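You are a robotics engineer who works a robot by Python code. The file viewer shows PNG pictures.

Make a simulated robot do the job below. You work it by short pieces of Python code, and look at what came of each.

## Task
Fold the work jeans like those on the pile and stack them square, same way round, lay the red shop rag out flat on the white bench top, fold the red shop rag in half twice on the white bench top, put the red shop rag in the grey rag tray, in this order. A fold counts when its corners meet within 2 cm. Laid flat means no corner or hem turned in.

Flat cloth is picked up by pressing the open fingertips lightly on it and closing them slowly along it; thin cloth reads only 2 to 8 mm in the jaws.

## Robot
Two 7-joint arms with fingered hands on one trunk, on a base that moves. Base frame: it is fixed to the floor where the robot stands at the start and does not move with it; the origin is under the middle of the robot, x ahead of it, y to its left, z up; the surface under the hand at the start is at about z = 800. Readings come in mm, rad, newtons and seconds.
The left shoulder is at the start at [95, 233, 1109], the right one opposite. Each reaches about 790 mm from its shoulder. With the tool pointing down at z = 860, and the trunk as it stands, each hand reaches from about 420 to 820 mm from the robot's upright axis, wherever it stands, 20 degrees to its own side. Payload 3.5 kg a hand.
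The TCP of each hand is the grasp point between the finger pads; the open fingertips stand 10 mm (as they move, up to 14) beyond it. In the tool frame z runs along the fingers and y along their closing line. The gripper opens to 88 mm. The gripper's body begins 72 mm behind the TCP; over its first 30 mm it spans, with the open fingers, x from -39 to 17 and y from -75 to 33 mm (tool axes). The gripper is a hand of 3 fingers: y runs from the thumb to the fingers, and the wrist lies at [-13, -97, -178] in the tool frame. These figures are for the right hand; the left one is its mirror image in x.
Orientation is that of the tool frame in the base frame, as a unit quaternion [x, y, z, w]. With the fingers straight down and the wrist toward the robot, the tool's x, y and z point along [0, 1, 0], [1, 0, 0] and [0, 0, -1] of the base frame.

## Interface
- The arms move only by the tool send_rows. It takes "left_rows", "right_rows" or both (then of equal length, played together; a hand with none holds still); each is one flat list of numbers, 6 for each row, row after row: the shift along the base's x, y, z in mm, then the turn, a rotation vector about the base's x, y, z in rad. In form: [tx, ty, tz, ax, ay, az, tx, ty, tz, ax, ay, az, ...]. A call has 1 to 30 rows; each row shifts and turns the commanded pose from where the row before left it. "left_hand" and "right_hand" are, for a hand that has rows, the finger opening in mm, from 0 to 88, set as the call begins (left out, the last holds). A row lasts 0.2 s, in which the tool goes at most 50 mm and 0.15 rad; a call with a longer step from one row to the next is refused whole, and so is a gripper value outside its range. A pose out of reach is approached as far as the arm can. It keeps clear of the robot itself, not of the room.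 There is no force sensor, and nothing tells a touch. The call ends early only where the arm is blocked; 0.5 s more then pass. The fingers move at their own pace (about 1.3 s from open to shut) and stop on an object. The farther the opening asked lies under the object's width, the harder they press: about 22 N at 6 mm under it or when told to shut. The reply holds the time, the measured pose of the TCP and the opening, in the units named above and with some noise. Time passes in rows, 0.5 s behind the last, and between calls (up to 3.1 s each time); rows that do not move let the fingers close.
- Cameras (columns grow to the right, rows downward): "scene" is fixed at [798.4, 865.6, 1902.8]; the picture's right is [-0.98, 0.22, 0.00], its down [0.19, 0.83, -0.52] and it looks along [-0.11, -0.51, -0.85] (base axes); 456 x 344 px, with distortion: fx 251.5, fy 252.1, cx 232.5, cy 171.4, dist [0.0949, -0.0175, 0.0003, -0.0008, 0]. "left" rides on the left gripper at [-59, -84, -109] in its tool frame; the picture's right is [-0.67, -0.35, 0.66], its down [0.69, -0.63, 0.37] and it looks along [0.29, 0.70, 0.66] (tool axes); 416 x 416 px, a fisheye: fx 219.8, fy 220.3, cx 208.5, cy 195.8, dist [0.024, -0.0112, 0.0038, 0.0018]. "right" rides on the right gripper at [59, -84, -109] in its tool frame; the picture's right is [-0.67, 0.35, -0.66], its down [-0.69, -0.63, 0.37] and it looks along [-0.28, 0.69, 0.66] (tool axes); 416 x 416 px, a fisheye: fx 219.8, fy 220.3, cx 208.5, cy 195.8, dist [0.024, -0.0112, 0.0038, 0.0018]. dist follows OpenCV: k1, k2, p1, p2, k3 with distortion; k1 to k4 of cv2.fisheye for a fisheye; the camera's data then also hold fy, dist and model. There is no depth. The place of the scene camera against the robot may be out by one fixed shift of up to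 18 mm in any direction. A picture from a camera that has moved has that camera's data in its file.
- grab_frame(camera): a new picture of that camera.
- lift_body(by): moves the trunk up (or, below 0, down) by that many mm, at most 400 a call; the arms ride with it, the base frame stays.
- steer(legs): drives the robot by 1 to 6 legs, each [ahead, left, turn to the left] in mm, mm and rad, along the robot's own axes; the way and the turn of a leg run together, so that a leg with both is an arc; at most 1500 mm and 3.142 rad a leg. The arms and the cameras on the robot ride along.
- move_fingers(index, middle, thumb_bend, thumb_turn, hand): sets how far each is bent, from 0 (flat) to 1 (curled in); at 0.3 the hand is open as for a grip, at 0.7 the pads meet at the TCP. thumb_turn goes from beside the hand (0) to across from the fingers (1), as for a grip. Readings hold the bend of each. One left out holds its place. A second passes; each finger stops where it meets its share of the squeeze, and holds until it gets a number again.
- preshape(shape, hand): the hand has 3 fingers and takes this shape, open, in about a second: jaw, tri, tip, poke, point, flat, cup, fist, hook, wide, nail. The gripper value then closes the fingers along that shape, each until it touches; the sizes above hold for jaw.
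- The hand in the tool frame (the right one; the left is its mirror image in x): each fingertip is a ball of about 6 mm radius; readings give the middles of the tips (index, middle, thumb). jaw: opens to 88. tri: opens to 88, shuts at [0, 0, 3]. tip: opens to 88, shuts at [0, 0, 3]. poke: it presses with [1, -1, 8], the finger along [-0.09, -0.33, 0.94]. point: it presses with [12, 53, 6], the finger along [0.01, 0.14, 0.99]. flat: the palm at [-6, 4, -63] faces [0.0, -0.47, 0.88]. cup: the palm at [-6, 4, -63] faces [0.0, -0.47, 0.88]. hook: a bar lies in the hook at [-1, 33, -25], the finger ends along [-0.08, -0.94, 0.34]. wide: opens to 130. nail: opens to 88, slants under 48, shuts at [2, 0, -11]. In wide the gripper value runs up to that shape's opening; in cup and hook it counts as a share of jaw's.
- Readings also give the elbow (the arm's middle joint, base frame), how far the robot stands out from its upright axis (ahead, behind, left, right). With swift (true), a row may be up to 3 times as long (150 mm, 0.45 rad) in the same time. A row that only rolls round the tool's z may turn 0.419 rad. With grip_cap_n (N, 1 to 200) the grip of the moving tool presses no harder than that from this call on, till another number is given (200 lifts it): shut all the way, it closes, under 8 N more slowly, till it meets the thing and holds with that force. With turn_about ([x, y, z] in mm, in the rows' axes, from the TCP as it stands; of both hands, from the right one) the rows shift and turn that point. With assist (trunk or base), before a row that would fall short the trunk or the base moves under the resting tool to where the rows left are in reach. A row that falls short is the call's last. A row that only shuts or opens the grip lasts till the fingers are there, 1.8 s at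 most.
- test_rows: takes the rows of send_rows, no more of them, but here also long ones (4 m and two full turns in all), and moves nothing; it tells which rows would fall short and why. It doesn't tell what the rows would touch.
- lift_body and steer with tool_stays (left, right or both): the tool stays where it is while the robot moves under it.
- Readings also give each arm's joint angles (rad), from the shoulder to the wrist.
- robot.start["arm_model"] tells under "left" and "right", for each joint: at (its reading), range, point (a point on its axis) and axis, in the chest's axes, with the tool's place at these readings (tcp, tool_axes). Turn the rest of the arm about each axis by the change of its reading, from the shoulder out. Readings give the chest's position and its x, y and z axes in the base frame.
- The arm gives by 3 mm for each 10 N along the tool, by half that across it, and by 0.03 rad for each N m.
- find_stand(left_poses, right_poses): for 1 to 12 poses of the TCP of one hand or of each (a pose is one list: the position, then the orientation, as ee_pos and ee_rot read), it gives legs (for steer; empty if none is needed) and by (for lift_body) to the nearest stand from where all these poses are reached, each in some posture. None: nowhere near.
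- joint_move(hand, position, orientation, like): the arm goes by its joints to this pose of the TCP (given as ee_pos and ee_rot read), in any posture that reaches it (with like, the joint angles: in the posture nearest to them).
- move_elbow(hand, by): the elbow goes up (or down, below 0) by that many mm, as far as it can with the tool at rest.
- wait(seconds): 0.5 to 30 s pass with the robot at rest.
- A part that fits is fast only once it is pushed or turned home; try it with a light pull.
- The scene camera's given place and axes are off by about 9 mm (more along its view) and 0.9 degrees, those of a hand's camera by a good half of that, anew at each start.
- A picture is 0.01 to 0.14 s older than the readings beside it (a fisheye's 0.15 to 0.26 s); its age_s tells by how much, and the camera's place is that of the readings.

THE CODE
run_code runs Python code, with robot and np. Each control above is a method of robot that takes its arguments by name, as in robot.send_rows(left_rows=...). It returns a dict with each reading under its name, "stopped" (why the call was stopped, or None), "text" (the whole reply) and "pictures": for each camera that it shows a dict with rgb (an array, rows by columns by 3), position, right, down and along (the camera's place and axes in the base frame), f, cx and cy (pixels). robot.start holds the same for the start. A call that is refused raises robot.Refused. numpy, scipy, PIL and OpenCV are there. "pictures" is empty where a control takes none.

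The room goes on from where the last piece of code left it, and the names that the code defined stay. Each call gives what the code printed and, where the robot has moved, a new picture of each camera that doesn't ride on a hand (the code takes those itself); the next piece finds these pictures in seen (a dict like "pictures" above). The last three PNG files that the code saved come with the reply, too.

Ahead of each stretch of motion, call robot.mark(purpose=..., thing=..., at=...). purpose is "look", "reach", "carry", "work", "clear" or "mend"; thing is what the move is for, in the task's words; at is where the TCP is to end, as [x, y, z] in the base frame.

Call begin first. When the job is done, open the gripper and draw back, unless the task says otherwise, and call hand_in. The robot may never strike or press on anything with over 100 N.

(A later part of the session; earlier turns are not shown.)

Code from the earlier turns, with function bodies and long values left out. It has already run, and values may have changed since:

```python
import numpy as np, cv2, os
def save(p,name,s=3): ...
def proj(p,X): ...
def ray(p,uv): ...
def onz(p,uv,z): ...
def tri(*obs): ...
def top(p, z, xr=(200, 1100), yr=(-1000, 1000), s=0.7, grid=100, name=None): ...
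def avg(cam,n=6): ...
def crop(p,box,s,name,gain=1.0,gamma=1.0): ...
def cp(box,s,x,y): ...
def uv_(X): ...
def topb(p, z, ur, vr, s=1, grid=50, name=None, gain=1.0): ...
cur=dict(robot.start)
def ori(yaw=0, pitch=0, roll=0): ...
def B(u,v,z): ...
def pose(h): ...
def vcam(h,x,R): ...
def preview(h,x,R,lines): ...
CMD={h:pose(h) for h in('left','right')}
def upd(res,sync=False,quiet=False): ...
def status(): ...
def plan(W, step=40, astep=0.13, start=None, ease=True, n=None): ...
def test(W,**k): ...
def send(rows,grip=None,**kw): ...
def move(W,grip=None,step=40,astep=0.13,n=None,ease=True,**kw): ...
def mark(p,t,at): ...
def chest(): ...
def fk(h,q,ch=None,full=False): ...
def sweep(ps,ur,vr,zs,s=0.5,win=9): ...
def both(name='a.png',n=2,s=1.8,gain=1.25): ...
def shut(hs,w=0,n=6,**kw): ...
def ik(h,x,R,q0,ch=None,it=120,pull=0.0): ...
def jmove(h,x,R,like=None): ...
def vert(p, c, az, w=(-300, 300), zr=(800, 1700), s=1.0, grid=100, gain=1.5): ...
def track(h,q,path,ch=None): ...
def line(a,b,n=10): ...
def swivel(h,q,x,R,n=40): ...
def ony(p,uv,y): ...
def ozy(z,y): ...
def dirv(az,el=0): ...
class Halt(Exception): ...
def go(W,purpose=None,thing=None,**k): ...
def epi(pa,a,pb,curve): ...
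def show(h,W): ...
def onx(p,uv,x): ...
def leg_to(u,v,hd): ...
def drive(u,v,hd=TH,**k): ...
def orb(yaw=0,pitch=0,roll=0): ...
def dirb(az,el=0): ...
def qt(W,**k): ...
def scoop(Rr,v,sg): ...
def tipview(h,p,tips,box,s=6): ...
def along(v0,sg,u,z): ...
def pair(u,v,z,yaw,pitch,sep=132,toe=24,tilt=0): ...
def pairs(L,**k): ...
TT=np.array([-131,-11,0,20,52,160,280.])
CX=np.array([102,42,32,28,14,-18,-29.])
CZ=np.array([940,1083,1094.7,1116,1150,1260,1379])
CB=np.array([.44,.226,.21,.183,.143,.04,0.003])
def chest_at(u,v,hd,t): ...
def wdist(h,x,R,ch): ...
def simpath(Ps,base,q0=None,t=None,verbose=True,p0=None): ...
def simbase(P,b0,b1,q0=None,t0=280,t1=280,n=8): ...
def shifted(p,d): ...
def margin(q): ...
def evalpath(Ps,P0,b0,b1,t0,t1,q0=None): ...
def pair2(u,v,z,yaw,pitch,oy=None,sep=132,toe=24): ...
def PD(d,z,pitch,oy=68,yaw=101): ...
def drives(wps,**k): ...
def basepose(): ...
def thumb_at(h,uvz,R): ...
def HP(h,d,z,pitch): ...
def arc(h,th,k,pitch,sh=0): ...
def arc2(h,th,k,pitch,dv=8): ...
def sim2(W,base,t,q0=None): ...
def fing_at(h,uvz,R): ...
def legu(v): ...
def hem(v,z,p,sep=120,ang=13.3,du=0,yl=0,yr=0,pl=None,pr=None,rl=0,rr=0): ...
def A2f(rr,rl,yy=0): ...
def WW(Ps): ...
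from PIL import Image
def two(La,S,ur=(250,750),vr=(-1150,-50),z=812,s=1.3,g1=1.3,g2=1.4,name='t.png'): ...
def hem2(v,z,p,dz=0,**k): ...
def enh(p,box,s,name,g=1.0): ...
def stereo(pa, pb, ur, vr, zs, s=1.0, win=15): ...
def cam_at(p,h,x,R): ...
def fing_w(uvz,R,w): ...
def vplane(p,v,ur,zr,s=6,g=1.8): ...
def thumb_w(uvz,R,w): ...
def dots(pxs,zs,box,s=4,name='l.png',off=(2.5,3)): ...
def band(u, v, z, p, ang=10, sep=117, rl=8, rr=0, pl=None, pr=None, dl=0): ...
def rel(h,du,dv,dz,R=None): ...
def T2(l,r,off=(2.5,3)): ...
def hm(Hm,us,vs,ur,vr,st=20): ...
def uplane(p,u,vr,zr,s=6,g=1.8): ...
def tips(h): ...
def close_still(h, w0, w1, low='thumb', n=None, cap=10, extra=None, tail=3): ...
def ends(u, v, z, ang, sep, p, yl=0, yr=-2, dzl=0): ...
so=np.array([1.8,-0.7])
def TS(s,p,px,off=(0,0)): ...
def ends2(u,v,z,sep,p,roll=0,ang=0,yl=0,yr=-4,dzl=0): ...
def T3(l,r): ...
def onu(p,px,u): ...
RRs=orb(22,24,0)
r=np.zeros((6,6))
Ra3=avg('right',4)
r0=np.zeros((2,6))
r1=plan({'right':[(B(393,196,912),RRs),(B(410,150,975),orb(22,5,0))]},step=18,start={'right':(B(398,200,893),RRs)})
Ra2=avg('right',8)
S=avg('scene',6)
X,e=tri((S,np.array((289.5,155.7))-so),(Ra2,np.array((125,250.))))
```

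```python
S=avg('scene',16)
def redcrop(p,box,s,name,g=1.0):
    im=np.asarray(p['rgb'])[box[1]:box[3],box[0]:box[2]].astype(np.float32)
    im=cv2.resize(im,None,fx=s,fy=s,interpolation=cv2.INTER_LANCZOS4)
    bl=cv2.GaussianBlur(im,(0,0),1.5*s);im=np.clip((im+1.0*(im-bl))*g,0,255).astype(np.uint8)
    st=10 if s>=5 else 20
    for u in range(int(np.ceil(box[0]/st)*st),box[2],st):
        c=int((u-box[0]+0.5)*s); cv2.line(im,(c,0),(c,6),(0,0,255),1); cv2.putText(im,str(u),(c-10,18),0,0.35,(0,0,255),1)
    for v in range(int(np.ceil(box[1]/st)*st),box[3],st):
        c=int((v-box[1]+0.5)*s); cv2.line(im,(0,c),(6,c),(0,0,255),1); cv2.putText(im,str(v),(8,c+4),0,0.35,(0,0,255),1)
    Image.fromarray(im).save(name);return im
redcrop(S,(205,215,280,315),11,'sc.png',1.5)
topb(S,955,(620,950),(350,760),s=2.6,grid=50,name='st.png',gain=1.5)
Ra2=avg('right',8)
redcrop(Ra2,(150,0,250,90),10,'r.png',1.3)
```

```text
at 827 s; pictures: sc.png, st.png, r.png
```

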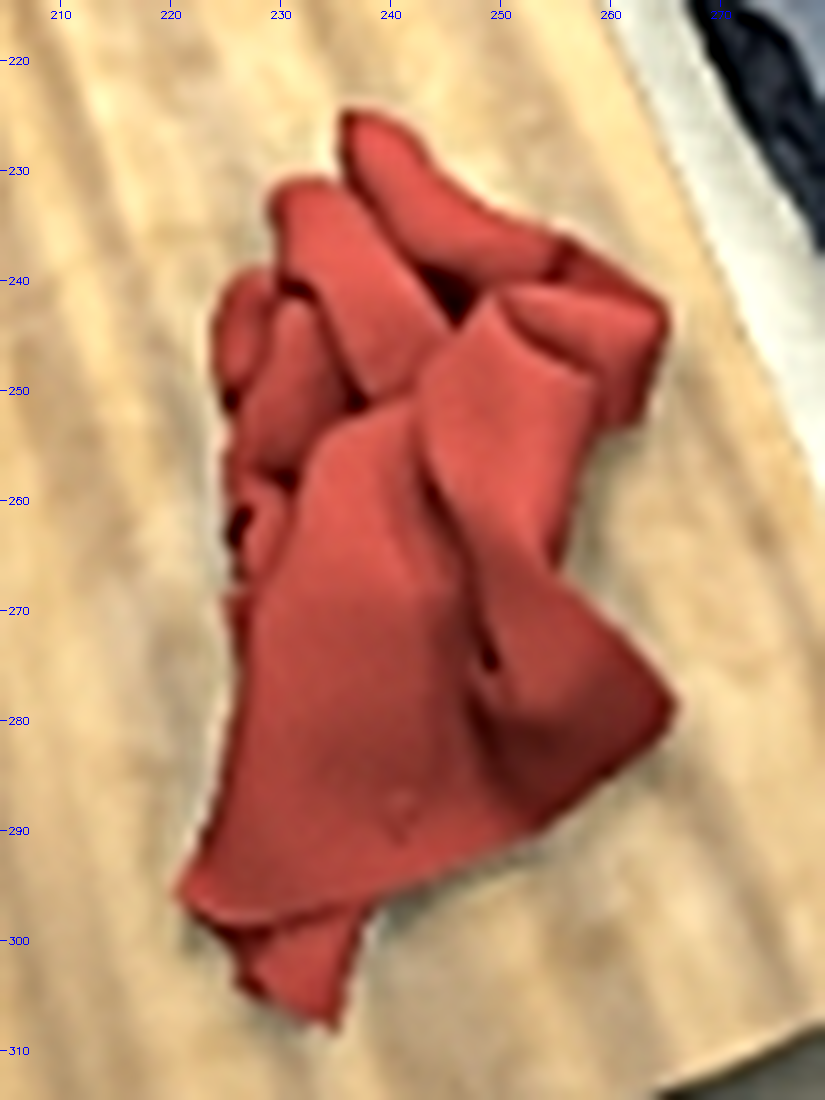

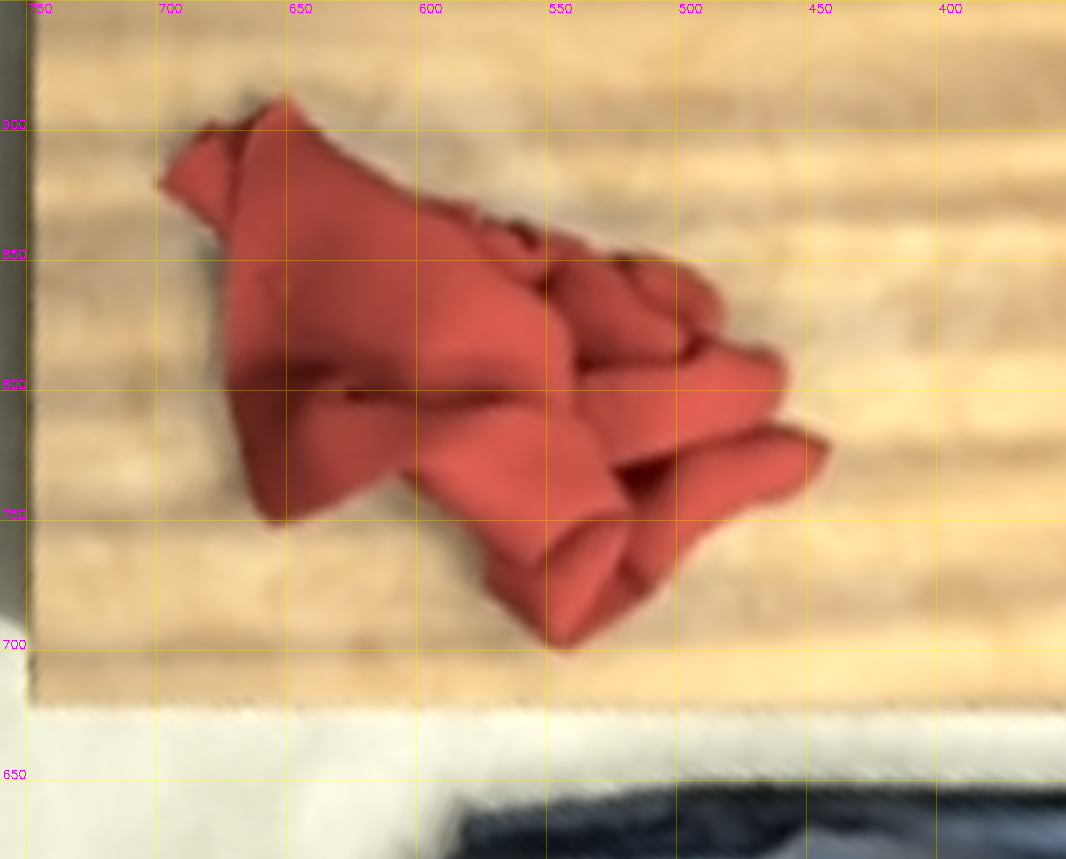

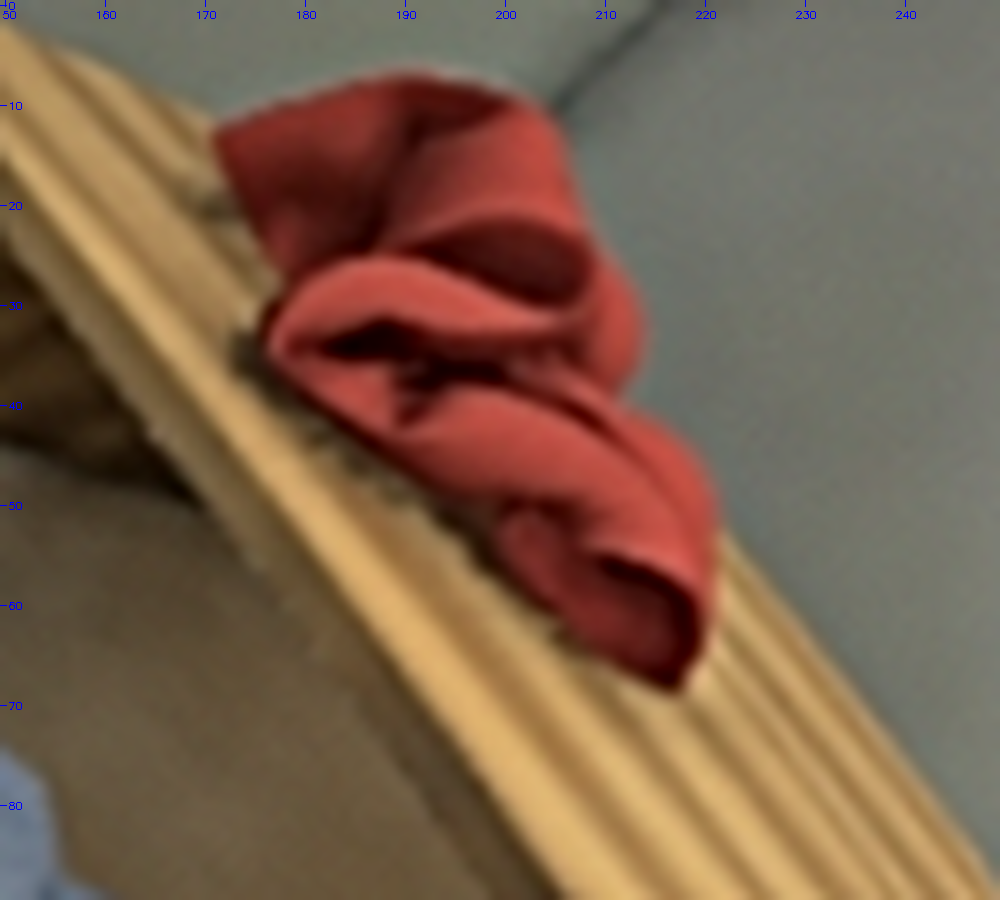

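```python
print(TT,CX,CZ,CB)
for b in[(40,450,0),(28,328,0),(40,450,10)]:
  for t in(165,65,0,-60,-120,-170):
    ch=chest_at(*b,t)
    print(b,t,[round(wdist('left',B(*p),orb(*o),ch)) for p,o in[((880,695,950),(10,0,0)),((880,695,950),(10,30,0)),((905,650,965),(10,30,0)),((755,650,960),(10,0,0)),((640,700,1100),(0,-10,0))]],round(wdist('right',B(780,445,950),orb(20,15),ch)))
```

```text
[-131.  -11.    0.   20.   52.  160.  280.] [102.  42.  32.  28.  14. -18. -29.] [ 940.  1083.  1094.7 1116.  1150.  1260.  1379. ] [0.44  0.226 0.21  0.183 0.143 0.04  0.003]
(40, 450, 0) 165 [723, 672, 693, 601, 499] 630
(40, 450, 0) 65 [676, 613, 636, 552, 480] 576
(40, 450, 0) 0 [651, 578, 604, 528, 480] 548
(40, 450, 0) -60 [622, 540, 568, 502, 484] 517
(40, 450, 0) -120 [609, 519, 549, 495, 506] 505
(40, 450, 0) -170 [608, 516, 546, 495, 512] 504
(28, 328, 0) 165 [746, 694, 706, 617, 532] 683
(28, 328, 0) 65 [701, 635, 650, 569, 514] 633
(28, 328, 0) 0 [676, 602, 618, 545, 514] 607
(28, 328, 0) -60 [647, 565, 583, 520, 516] 579
(28, 328, 0) -120 [634, 544, 563, 512, 536] 567
(28, 328, 0) -170 [633, 541, 561, 512, 542] 566
(40, 450, 10) 165 [763, 711, 732, 640, 539] 591
(40, 450, 10) 65 [717, 653, 677, 594, 520] 535
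(40, 450, 10) 0 [692, 620, 647, 570, 519] 505
(40, 450, 10) -60 [664, 583, 612, 545, 519] 473
(40, 450, 10) -120 [650, 562, 593, 537, 538] 461
(40, 450, 10) -170 [649, 559, 590, 537, 543] 460
at 827 s; pictures: none, as the robot has not moved
```

```python
W={'left':[(B(570,570,1105),orb(-8,-3,0)),(B(625,625,1120),orb(-12,0,0))],
   'right':[(B(480,200,1040),orb(25,5,0)),(B(590,260,1085),orb(30,5,0))]}
P={h:W[h][-1] for h in W}
print(evalpath([P],P,basepose(),basepose(),165,-30)[:4])
go(W,'reach','red shop rag',step=40,grip={'left':40,'right':50})
res=upd(robot.lift_body(by=-190,tool_stays='both'),sync=True);print(res['text'][:300])
drives([(38,445,0)])
status()
La2,Ra2=both('hands.png',5)
```

```text
(0, 0.21, 463, 1008)
t: 833.3
left_ee_pos: [533.3, 703.5, 1122.8]
left_ee_rot: [0.731, 0.682, 0.0, 0.002]
left_gripper_width: 40.2
left_shape: jaw
left_bend: [0.52, 0.52, 0.51, 1.0]
left_fingertips: [[-4.6, 25.8, 3.0], [9.2, 26.7, 3.8], [-0.4, -26.9, 1.1]]
left_joint angles: [2.044, 1.435, -1.279, 1.529, 2.149, -1.578, 
STOPPED stopped in leg 1: the robot was blocked (the scanner: something stands in an arm's way); the commanded pose is now the measured one
base at [ 34. 429.] hd 0.1 []
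left [ 530.   802.2 1121.3] bench [ 632.7  724.  1121.3] w 40.2 err [0. 0. 0.] 0.0 elbow [182.8, 918.6, 1196.3] q [ 2.04  1.44 -1.28  1.53  2.15 -1.58  0.86]
right [ 547.3  433.9 1085.8] bench [ 600.5  356.7 1085.8] w 48.3 err [0. 0. 0.] 0.0 elbow [408.9, 202.5, 1018.8] q [ 1.49  0.49 -0.21  1.75  1.87 -2.55  1.44]
t 838.6 base [-24.0, 429.5, 0.137] trunk [-150.0, 305.0] chest [23.3, 435.5, 1066.0]
at 839 s; pictures: scene, hands.png
```

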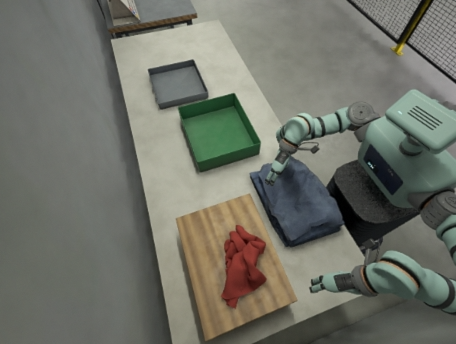

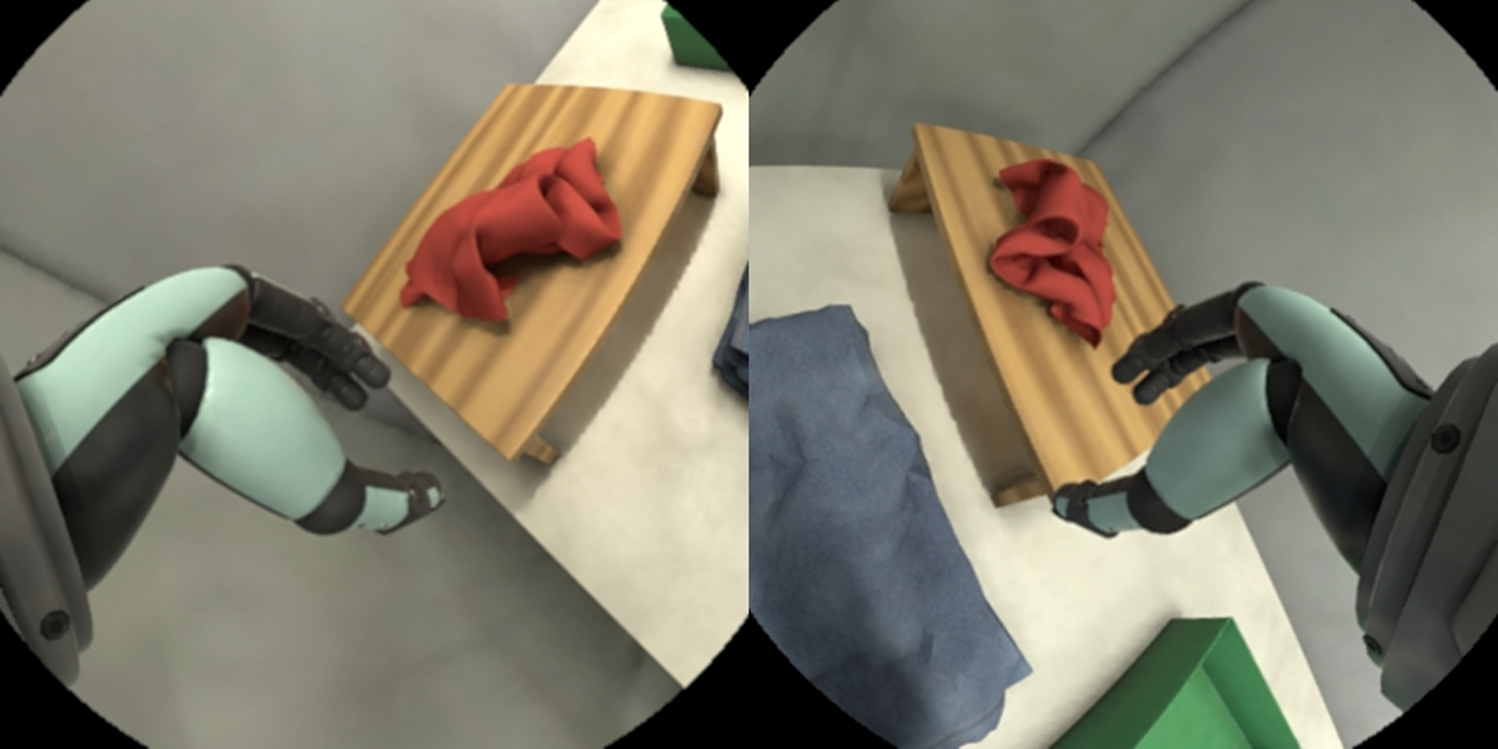

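```python
S=avg('scene',6)
crop(S,(230,230,456,344),5,'sc.png',1.6)
for px in [(455,283),(400,301),(330,321)]:
    print(px,uv_(onz(S,np.array(px,float)-so,0)).round())
print('R cam wall foot', [uv_(onz(Ra2,np.array(px,float),0)).round() for px in[(182,87)]])
La2=avg('left',10);Ra2=avg('right',10)
redcrop(La2,(212,65,357,190),8,'l.png',1.3)
redcrop(Ra2,(120,80,220,200),8,'r.png',1.3)
```

```text
(455, 283) [-565.  986.   -0.]
(400, 301) [-161.  962.   -0.]
(330, 321) [322. 914.   0.]
R cam wall foot [array([2555., 2062.,    0.])]
at 839 s; pictures: sc.png, l.png, r.png
```

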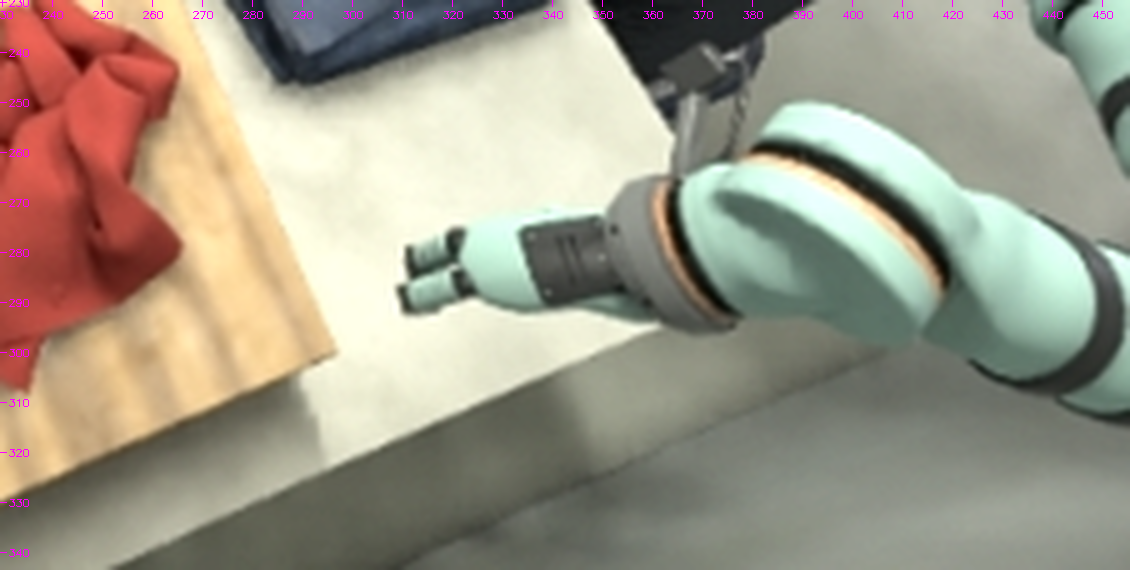

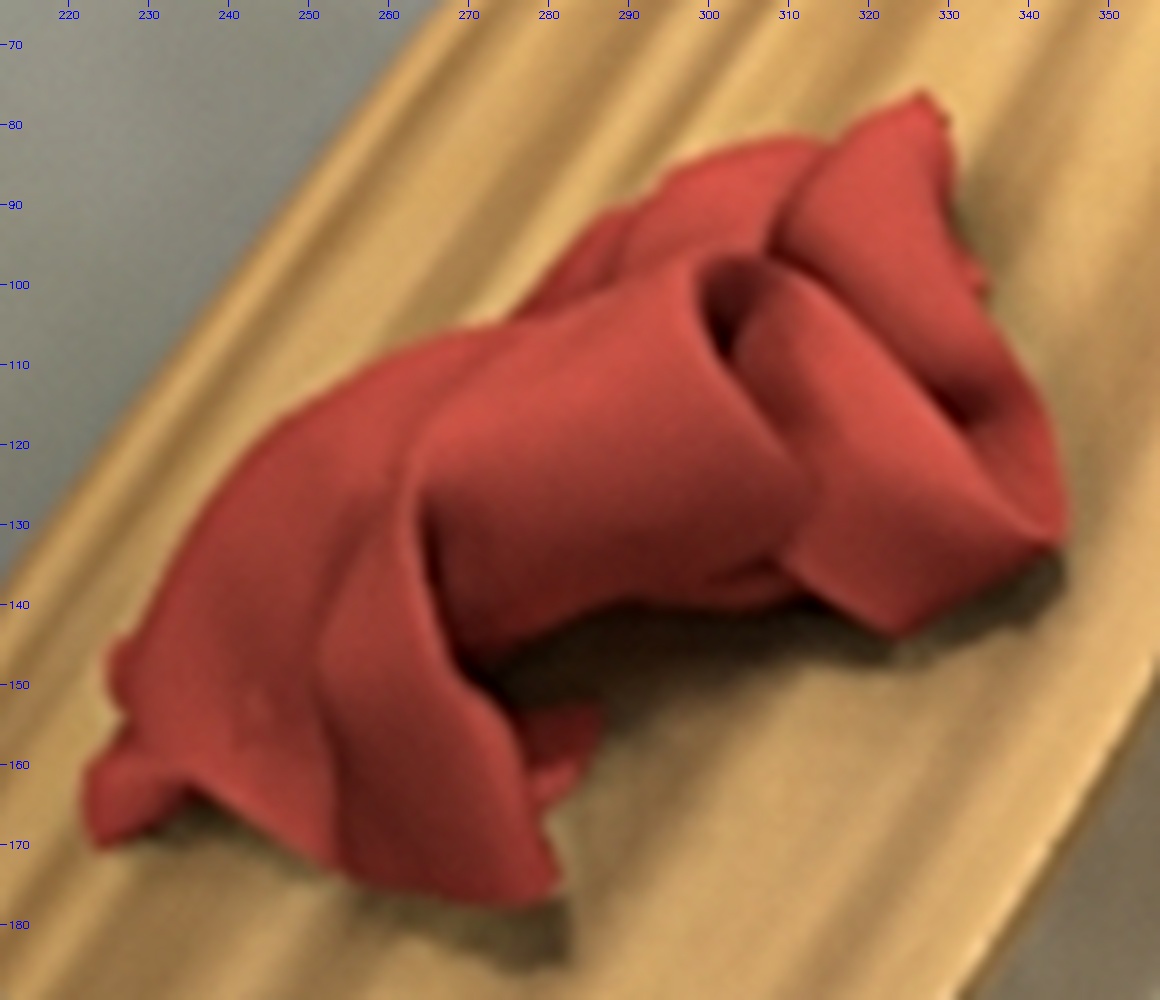

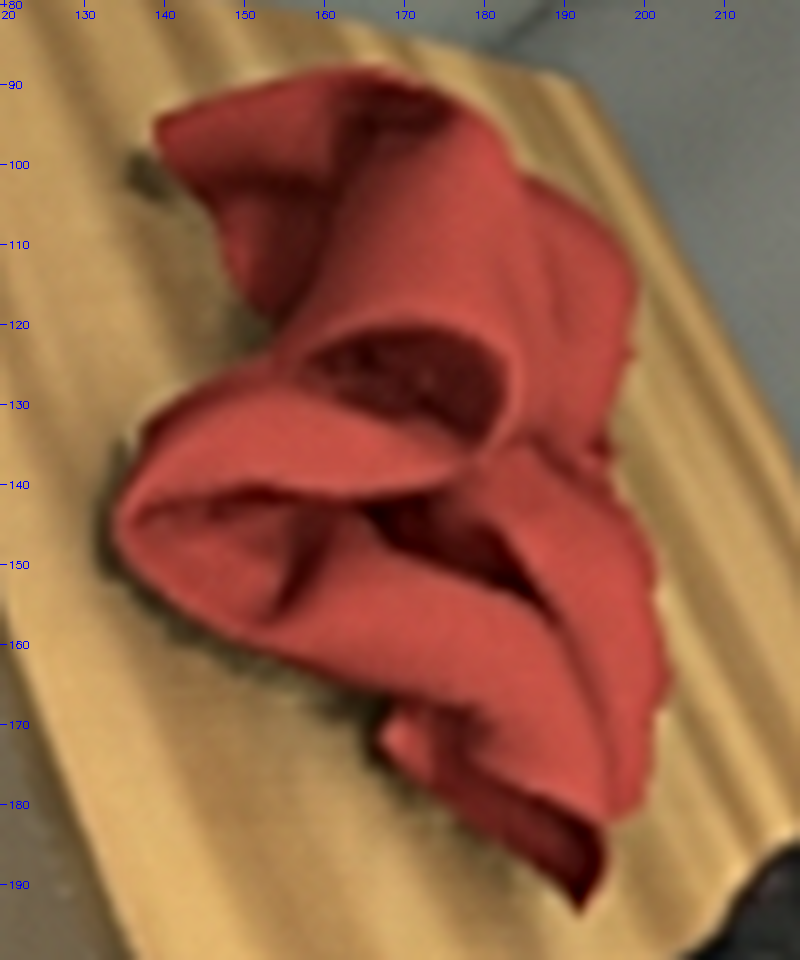

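```python
for px in [(315,342),(360,320.5),(405,300)]:
    print(px,uv_(onz(S,np.array(px,float)-so,0)).round())
def TS3(s,l=None,r=None):
    o=[(S,np.array(s,float)-so)]+([(La2,np.array(l,float))] if l else [])+([(Ra2,np.array(r,float))] if r else [])
    X,e=tri(*o);return uv_(X).round(),e
print('near tip',TS3((265.5,279),(281.5,175),(138.5,95)))
print('far tip',TS3((235,308),(224,170.5)))
print('far flap',TS3((220.7,295.5),(225,149)))
print('right tip',TS3((236,224.7),(326.5,76),(194,183)),TS3((236,224.7),None,(192,193)))
print('near loop',TS3((265,243),(343,132),(134,145)))
print('tube top',TS3((249.5,241),(299,98),(181,124)))
print('riser',[uv_(tri((S,np.array((297,300.5))-so),(La2,np.array((284,256.))))[0]).round()])
bp=basepose()
for yaw,p in[(-20,15),(-10,15),(-25,25),(0,10)]:
    print(yaw,p);simpath([{'left':(B(760,725,1060),orb(yaw,p/2))},{'left':(B(865,705,1000),orb(yaw,p))},{'left':(B(878,695,955),orb(yaw,p))}],bp,t=-25)
```

```text
(315, 342) [466. 974.   0.]
(360, 320.5) [145. 971.   0.]
(405, 300) [-194.  967.    0.]
near tip (array([752., 645., 941.]), [10.1, 11.5, 2.4])
far tip (array([885., 691., 925.]), [6.8, 6.8])
far flap (array([918., 646., 931.]), [1.2, 1.2])
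right tip (array([780., 437., 954.]), [7.2, 8.6, 3.7]) (array([784., 431., 932.]), [3.1, 3.1])
near loop (array([701., 531., 937.]), [9.8, 9.4, 1.0])
tube top (array([763., 528., 997.]), [4.0, 4.4, 4.4])
riser [array([675., 741., 900.])]
-20 15
left [ 760.  725. 1060.] [ 1.84  1.11 -1.19  0.99  2.04 -1.25  0.3 ] 0 0.0 wd 543 elb [ 381.  833. 1146.]
left [ 865.  705. 1000.] [ 1.84  0.59 -1.26  0.07  2.33 -1.04 -0.36] 25 0.01 wd 608 elb [ 441.  694. 1106.]
left [878. 695. 955.] [ 1.77  0.55 -1.19  0.07  2.26 -0.95 -0.41] 35 0.01 wd 616 elb [ 443.  688. 1081.]
-10 15
left [ 760.  725. 1060.] [ 1.87  1.14 -1.26  1.09  1.89 -1.23  0.58] 0 0.0 wd 531 elb [ 377.  836. 1153.]
left [ 865.  705. 1000.] [ 1.85  0.62 -1.22  0.2   1.99 -0.93 -0.04] 6 0.01 wd 597 elb [ 440.  702. 1112.]
left [878. 695. 955.] [ 1.79  0.5  -1.24  0.05  2.08 -0.86 -0.19] 25 0.02 wd 605 elb [ 444.  672. 1084.]
-25 25
left [ 760.  725. 1060.] [ 1.77  1.16 -1.14  1.05  2.07 -1.15  0.16] 0 0.0 wd 536 elb [ 373.  847. 1136.]
left [ 865.  705. 1000.] [ 1.77  0.67 -0.99  0.19  2.25 -0.91 -0.57] 4 0.01 wd 595 elb [ 437.  724. 1098.]
left [878. 695. 955.] [ 1.73  0.55 -0.83  0.05  2.19 -0.88 -0.74] 23 0.02 wd 604 elb [ 443.  695. 1080.]
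0 10
left [ 760.  725. 1060.] [ 1.92  1.1  -1.33  1.08  1.83 -1.31  0.82] 0 0.0 wd 533 elb [ 382.  824. 1162.]
left [ 865.  705. 1000.] [ 1.89  0.51 -1.37  0.05  1.99 -1.02  0.17] 23 0.02 wd 604 elb [ 442.  665. 1112.]
left [878. 695. 955.] [ 1.82  0.48 -1.47  0.05  2.07 -0.92  0.17] 30 0.01 wd 612 elb [ 444.  666. 1083.]
at 839 s; pictures: none, as the robot has not moved
```

```python
a=redcrop(La2,(180,30,416,280),4,'l.png',1.0)
b=redcrop(Ra2,(60,50,290,290),4,'r.png',1.0)
for n,l,r in[('near tip',(281.5,175),(138.5,95)),('near loop',(343,132),(134,145)),('tube top',(299,98),(181,124)),('riser NL',(284,256),(93,69)),('riser FL',(191,172),(191,88))]:
    print(n,*T3(l,r))
for h in('left','right'):
    p,R=pose(h);print(h,[proj(S,p+R.apply(t)).round(1) for t in cur[h+'_fingertips']])
crop(S,(255,150,335,310),6,'sc.png',1.3)
```

```text
near tip [741. 636. 952.] [0.1, 0.1]
near loop [695. 525. 944.] [1.0, 1.0]
tube top [ 756.  527. 1002.] [2.1, 2.1]
riser NL [671. 729. 925.] [4.2, 4.2]
riser FL [973. 733. 932.] [1.4, 1.4]
left [array([310.4, 278.6]), array([311.6, 284.1]), array([329.2, 277.4])]
right [array([268.9, 183. ]), array([265.6, 180.6]), array([277.3, 171.5])]
at 839 s; pictures: l.png, r.png, sc.png
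```

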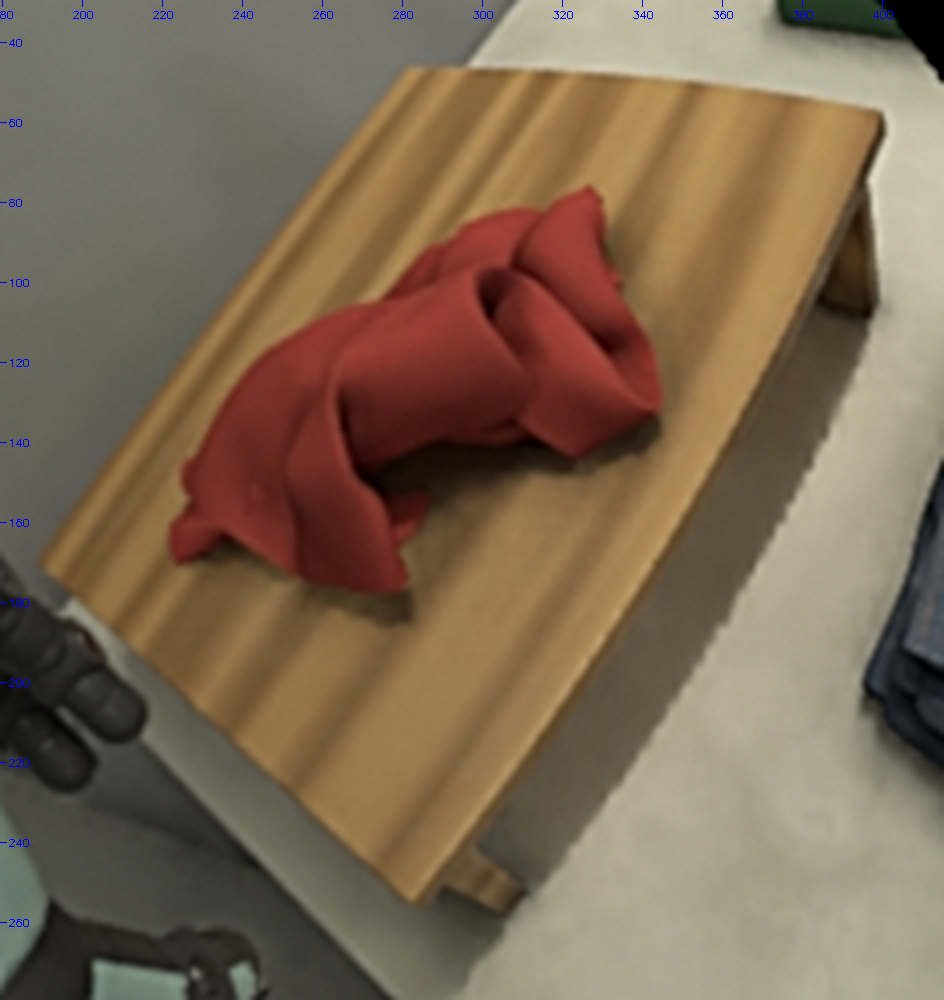

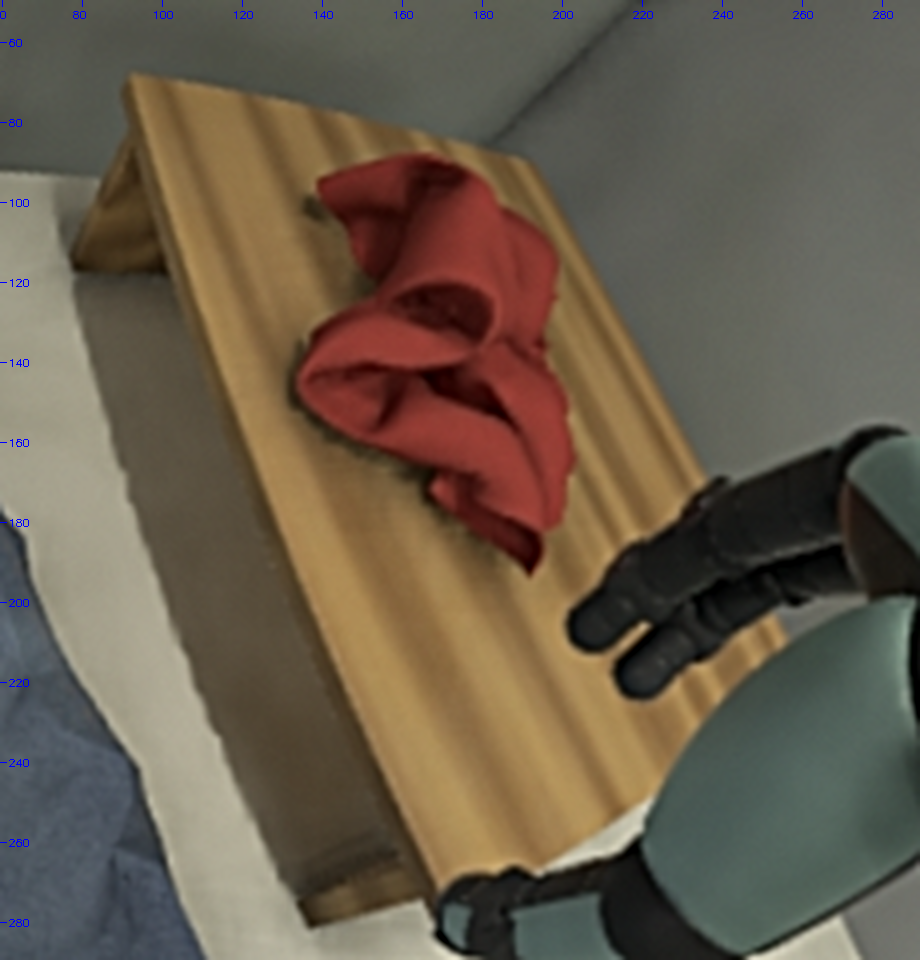

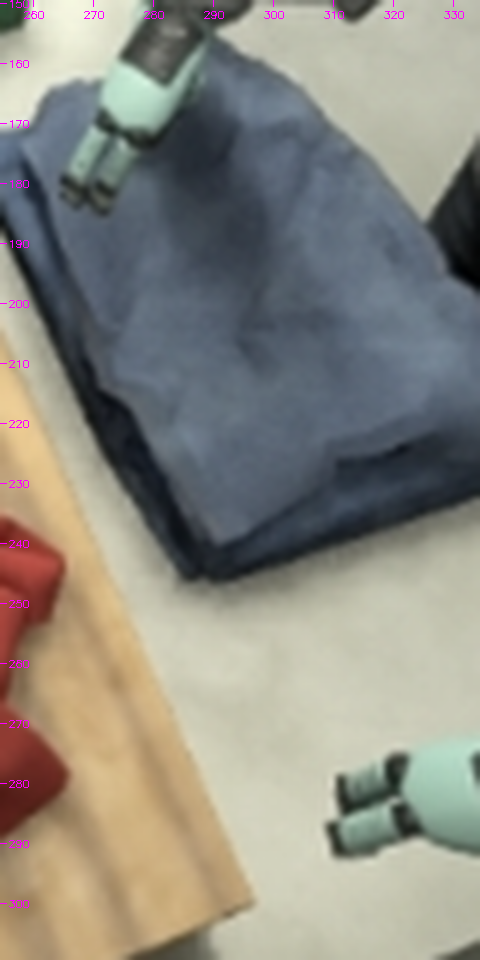

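```python
so=np.array([2.5,2.5])
for yaw,p,ro in[(-70,15,0),(-55,10,0),(-55,0,15),(-45,0,0),(-70,0,20),(-60,-10,20)]:
    Rg=orb(yaw,p,ro)
    P=[{'left':(B(700,680,1060),orb(yaw/2-6,p/2,ro/2))},{'left':(B(748,636,1000),Rg)},{'left':(B(752,633,951),Rg)},{'left':(B(720,610,1150),Rg)}]
    print(yaw,p,ro,qt(WW(P))[:100]);simpath(P,bp,t=-25)
```

```text
-70 15 0 left hand would fall short: row 26 (row 26: the arm is stretched; short by 9.0 mm and 0.0 rad; anoth
left [ 700.  680. 1060.] [ 1.77  1.22 -1.11  1.25  2.26 -1.3   0.08] 0 0.0 wd 509 elb [ 360.  861. 1141.]
left [ 748.  636. 1000.] [ 1.73  0.77 -0.93  0.47  2.62 -1.67 -0.67] 1 0.0 wd 584 elb [ 429.  755. 1099.]
left [752. 633. 951.] [ 1.66  0.74 -0.92  0.46  2.6  -1.6  -0.76] 0 0.0 wd 584 elb [ 430.  754. 1074.]
left [ 720.  610. 1150.] [ 2.07  0.71 -0.95  0.25  2.7  -1.94 -0.42] 0 0.0 wd 590 elb [ 419.  711. 1189.]
-55 10 0 every row is in reach
left [ 700.  680. 1060.] [ 1.82  1.23 -1.17  1.29  2.16 -1.3   0.27] 0 0.0 wd 503 elb [ 359.  860. 1149.]
left [ 748.  636. 1000.] [ 1.69  0.93 -1.02  0.87  2.36 -1.35 -0.34] 0 0.0 wd 556 elb [ 410.  800. 1099.]
left [752. 633. 951.] [ 1.6   0.91 -1.02  0.88  2.32 -1.26 -0.41] 0 0.0 wd 555 elb [ 411.  801. 1074.]
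left [ 720.  610. 1150.] [ 2.    0.91 -1.05  0.75  2.47 -1.63 -0.1 ] 0 0.0 wd 567 elb [ 406.  769. 1180.]
-55 0 15 every row is in reach
left [ 700.  680. 1060.] [ 1.88  1.19 -1.22  1.3   2.07 -1.39  0.34] 0 0.0 wd 501 elb [ 366.  848. 1159.]
left [ 748.  636. 1000.] [ 1.75  0.97 -1.13  1.08  2.05 -1.28 -0.2 ] 0 0.0 wd 532 elb [ 405.  805. 1117.]
left [752. 633. 951.] [ 1.67  0.95 -1.14  1.1   1.99 -1.18 -0.24] 0 0.0 wd 530 elb [ 407.  807. 1093.]
left [ 720.  610. 1150.] [ 2.06  0.92 -1.13  0.91  2.24 -1.61 -0.05] 0 0.0 wd 552 elb [ 400.  768. 1194.]
-45 0 0 every row is in reach
left [ 700.  680. 1060.] [ 1.88  1.19 -1.22  1.25  2.15 -1.4   0.41] 0 0.0 wd 510 elb [ 367.  846. 1158.]
left [ 748.  636. 1000.] [ 1.79  0.9  -1.14  0.85  2.24 -1.41 -0.06] 0 0.0 wd 557 elb [ 416.  783. 1119.]
left [752. 633. 951.] [ 1.7   0.88 -1.15  0.88  2.18 -1.3  -0.1 ] 0 0.0 wd 555 elb [ 417.  786. 1094.]
left [ 720.  610. 1150.] [ 2.1   0.82 -1.15  0.64  2.39 -1.75  0.12] 0 0.0 wd 575 elb [ 409.  738. 1199.]
-70 0 20 every row is in reach
left [ 700.  680. 1060.] [ 1.86  1.19 -1.18  1.29  2.1  -1.39  0.18] 0 0.0 wd 503 elb [ 366.  849. 1155.]
left [ 748.  636. 1000.] [ 1.71  0.96 -1.05  1.04  2.15 -1.32 -0.54] 0 0.0 wd 537 elb [ 406.  807. 1106.]
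left [752. 633. 951.] [ 1.62  0.94 -1.05  1.06  2.09 -1.22 -0.59] 0 0.0 wd 534 elb [ 407.  808. 1082.]
left [ 720.  610. 1150.] [ 2.03  0.92 -1.06  0.89  2.32 -1.64 -0.35] 0 0.0 wd 555 elb [ 402.  771. 1186.]
-60 -10 20 every row is in reach
left [ 700.  680. 1060.] [ 1.92  1.14 -1.24  1.24  2.09 -1.5   0.32] 0 0.0 wd 511 elb [ 375.  833. 1164.]
left [ 748.  636. 1000.] [ 1.82  0.91 -1.19  1.04  1.99 -1.4  -0.19] 0 0.0 wd 537 elb [ 414.  784. 1128.]
left [752. 633. 951.] [ 1.74  0.9  -1.21  1.07  1.92 -1.3  -0.21] 0 0.0 wd 534 elb [ 416.  786. 1104.]
left [ 720.  610. 1150.] [ 2.12  0.83 -1.18  0.83  2.2  -1.75 -0.08] 0 0.0 wd 561 elb [ 406.  740. 1205.]
at 839 s; pictures: scene
```

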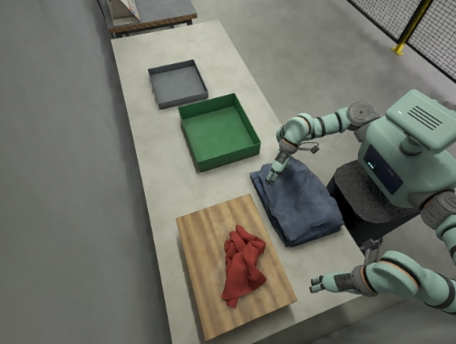

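```python
Rg=orb(-60,3,15)
go({'left':[(B(700,680,1060),orb(-36,2,7)),(B(738,642,1005),Rg)]},'reach','red shop rag',step=32,grip={'left':42})
status()
La2,Ra2=both('hands.png',5)
redcrop(La2,(150,80,416,330),4,'l.png',1.3)
```

```text
left [ 644.9  735.6 1007.7] bench [ 737.6  642.6 1007.7] w 41.3 err [-0.4  0.5  2.7] 0.005 elbow [279.5, 867.8, 1111.7] q [ 1.7   1.03 -1.04  1.13  2.13 -1.3  -0.32]
right [ 547.3  433.6 1085.9] bench [ 600.5  356.4 1085.9] w 48.3 err [ 0.  -0.3  0.1] 0.0 elbow [408.9, 202.5, 1018.8] q [ 1.5   0.49 -0.21  1.76  1.88 -2.55  1.44]
t 840.6 base [-24.0, 429.5, 0.137] trunk [-150.0, 305.0] chest [23.8, 435.3, 1066.0]
at 841 s; pictures: scene, hands.png, l.png
```

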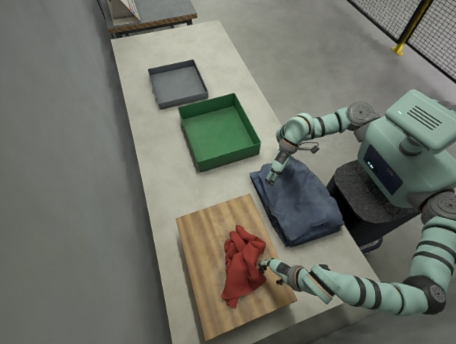

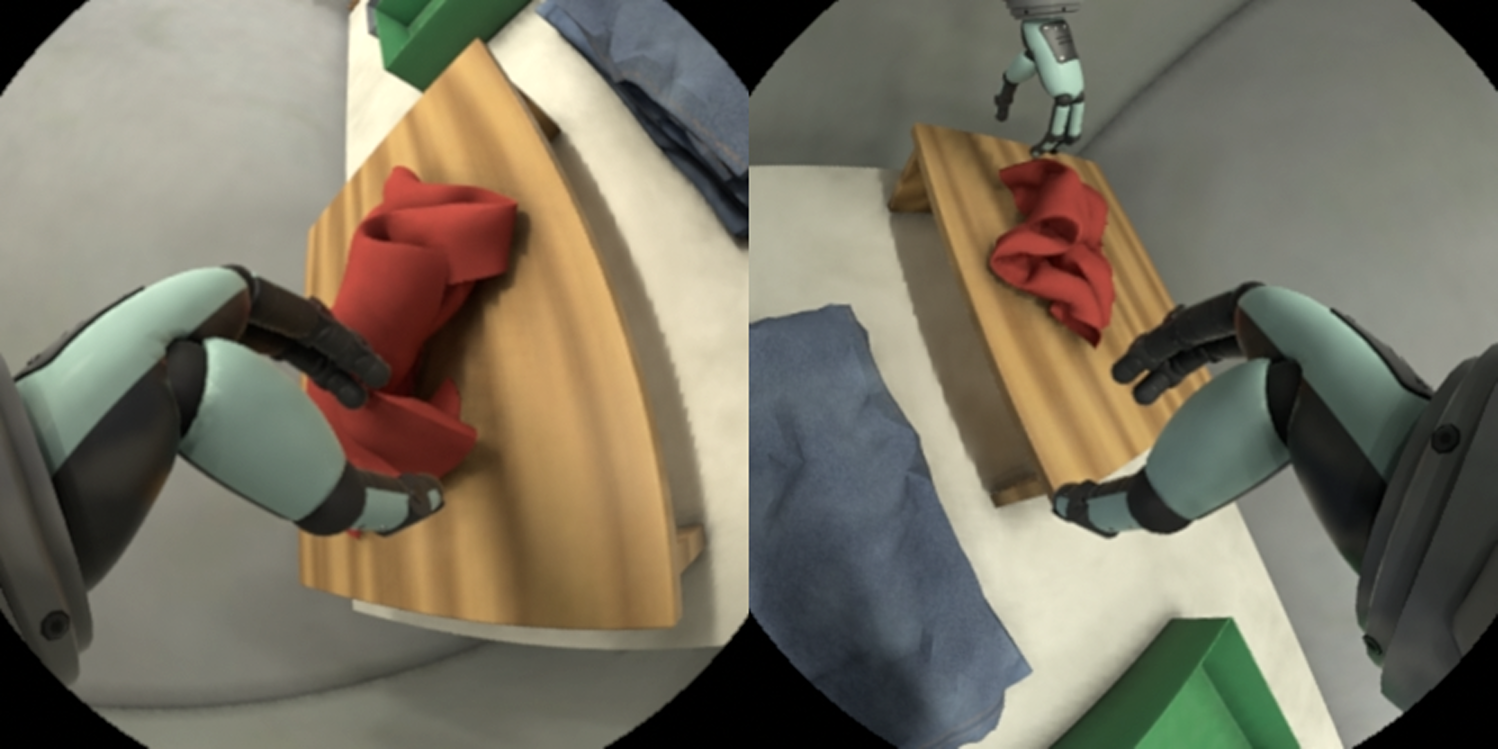

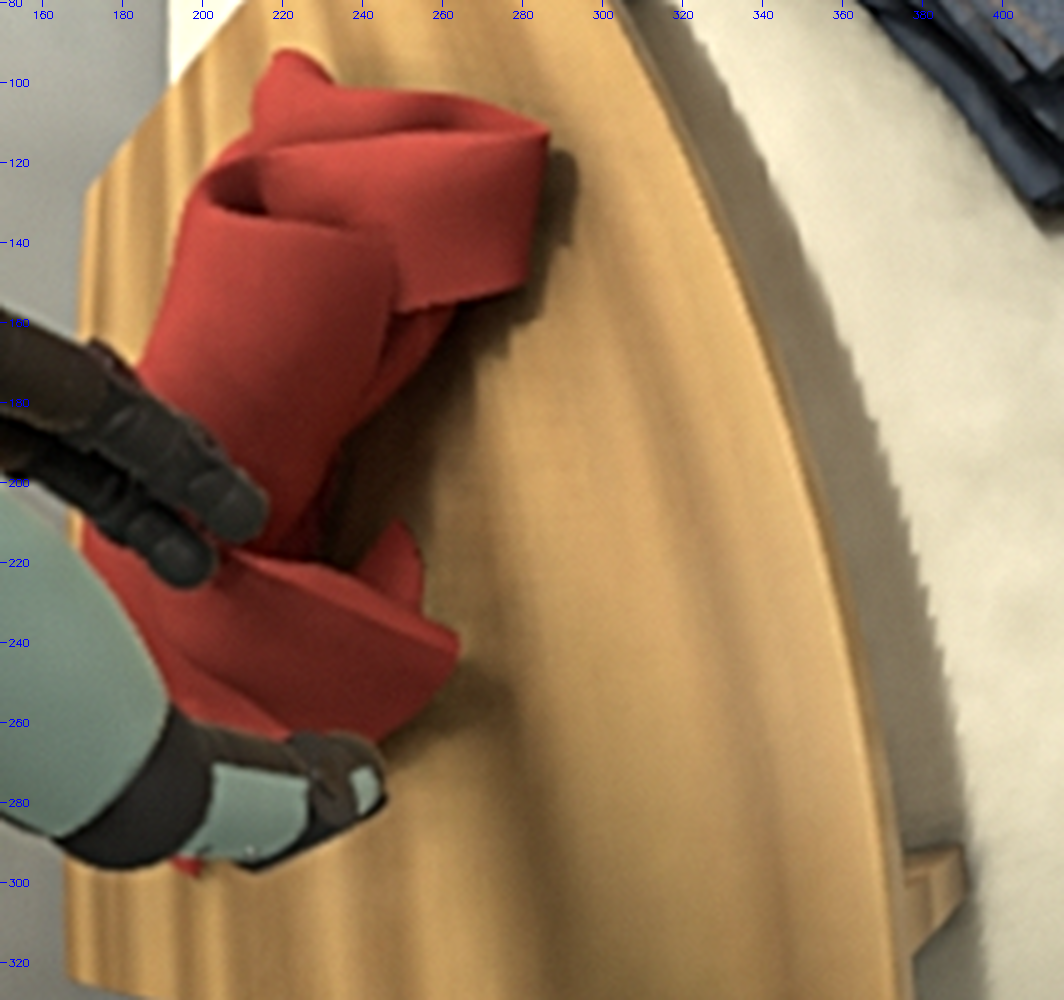

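```python
La3=avg('left',12);Ra3=avg('right',12)
redcrop(La3,(205,180,285,270),11,'l.png',2.2)
redcrop(Ra3,(125,80,185,135),15,'r.png',2.2)
La2,Ra2=La3,Ra3
print('raised',T3((264,239),(138.5,95)))
for r in[(153,120),(147,111),(150,117)]: print(r,T3((249.5,209),r),T3((255,222),r))
for px in[(249.5,209),(255,222),(254,232),(239,222)]: print(px,[uv_(onz(La2,np.array(px,float),z)).round().tolist() for z in(932,945)])
```

```text
raised (array([743., 639., 949.]), [0.9, 0.9])
(153, 120) (array([776., 595., 928.]), [0.7, 0.7]) (array([786., 606., 915.]), [3.7, 3.7])
(147, 111) (array([758., 605., 944.]), [2.1, 2.1]) (array([766., 614., 932.]), [0.5, 0.5])
(150, 117) (array([769., 599., 933.]), [1.2, 1.2]) (array([778., 609., 921.]), [1.6, 1.6])
(249.5, 209) [[772.0, 598.0, 932.0], [759.0, 605.0, 945.0]]
(255, 222) [[766.0, 614.0, 932.0], [754.0, 619.0, 945.0]]
(254, 232) [[769.0, 624.0, 932.0], [757.0, 628.0, 945.0]]
(239, 222) [[790.0, 607.0, 932.0], [776.0, 613.0, 945.0]]
at 841 s; pictures: l.png, r.png
```

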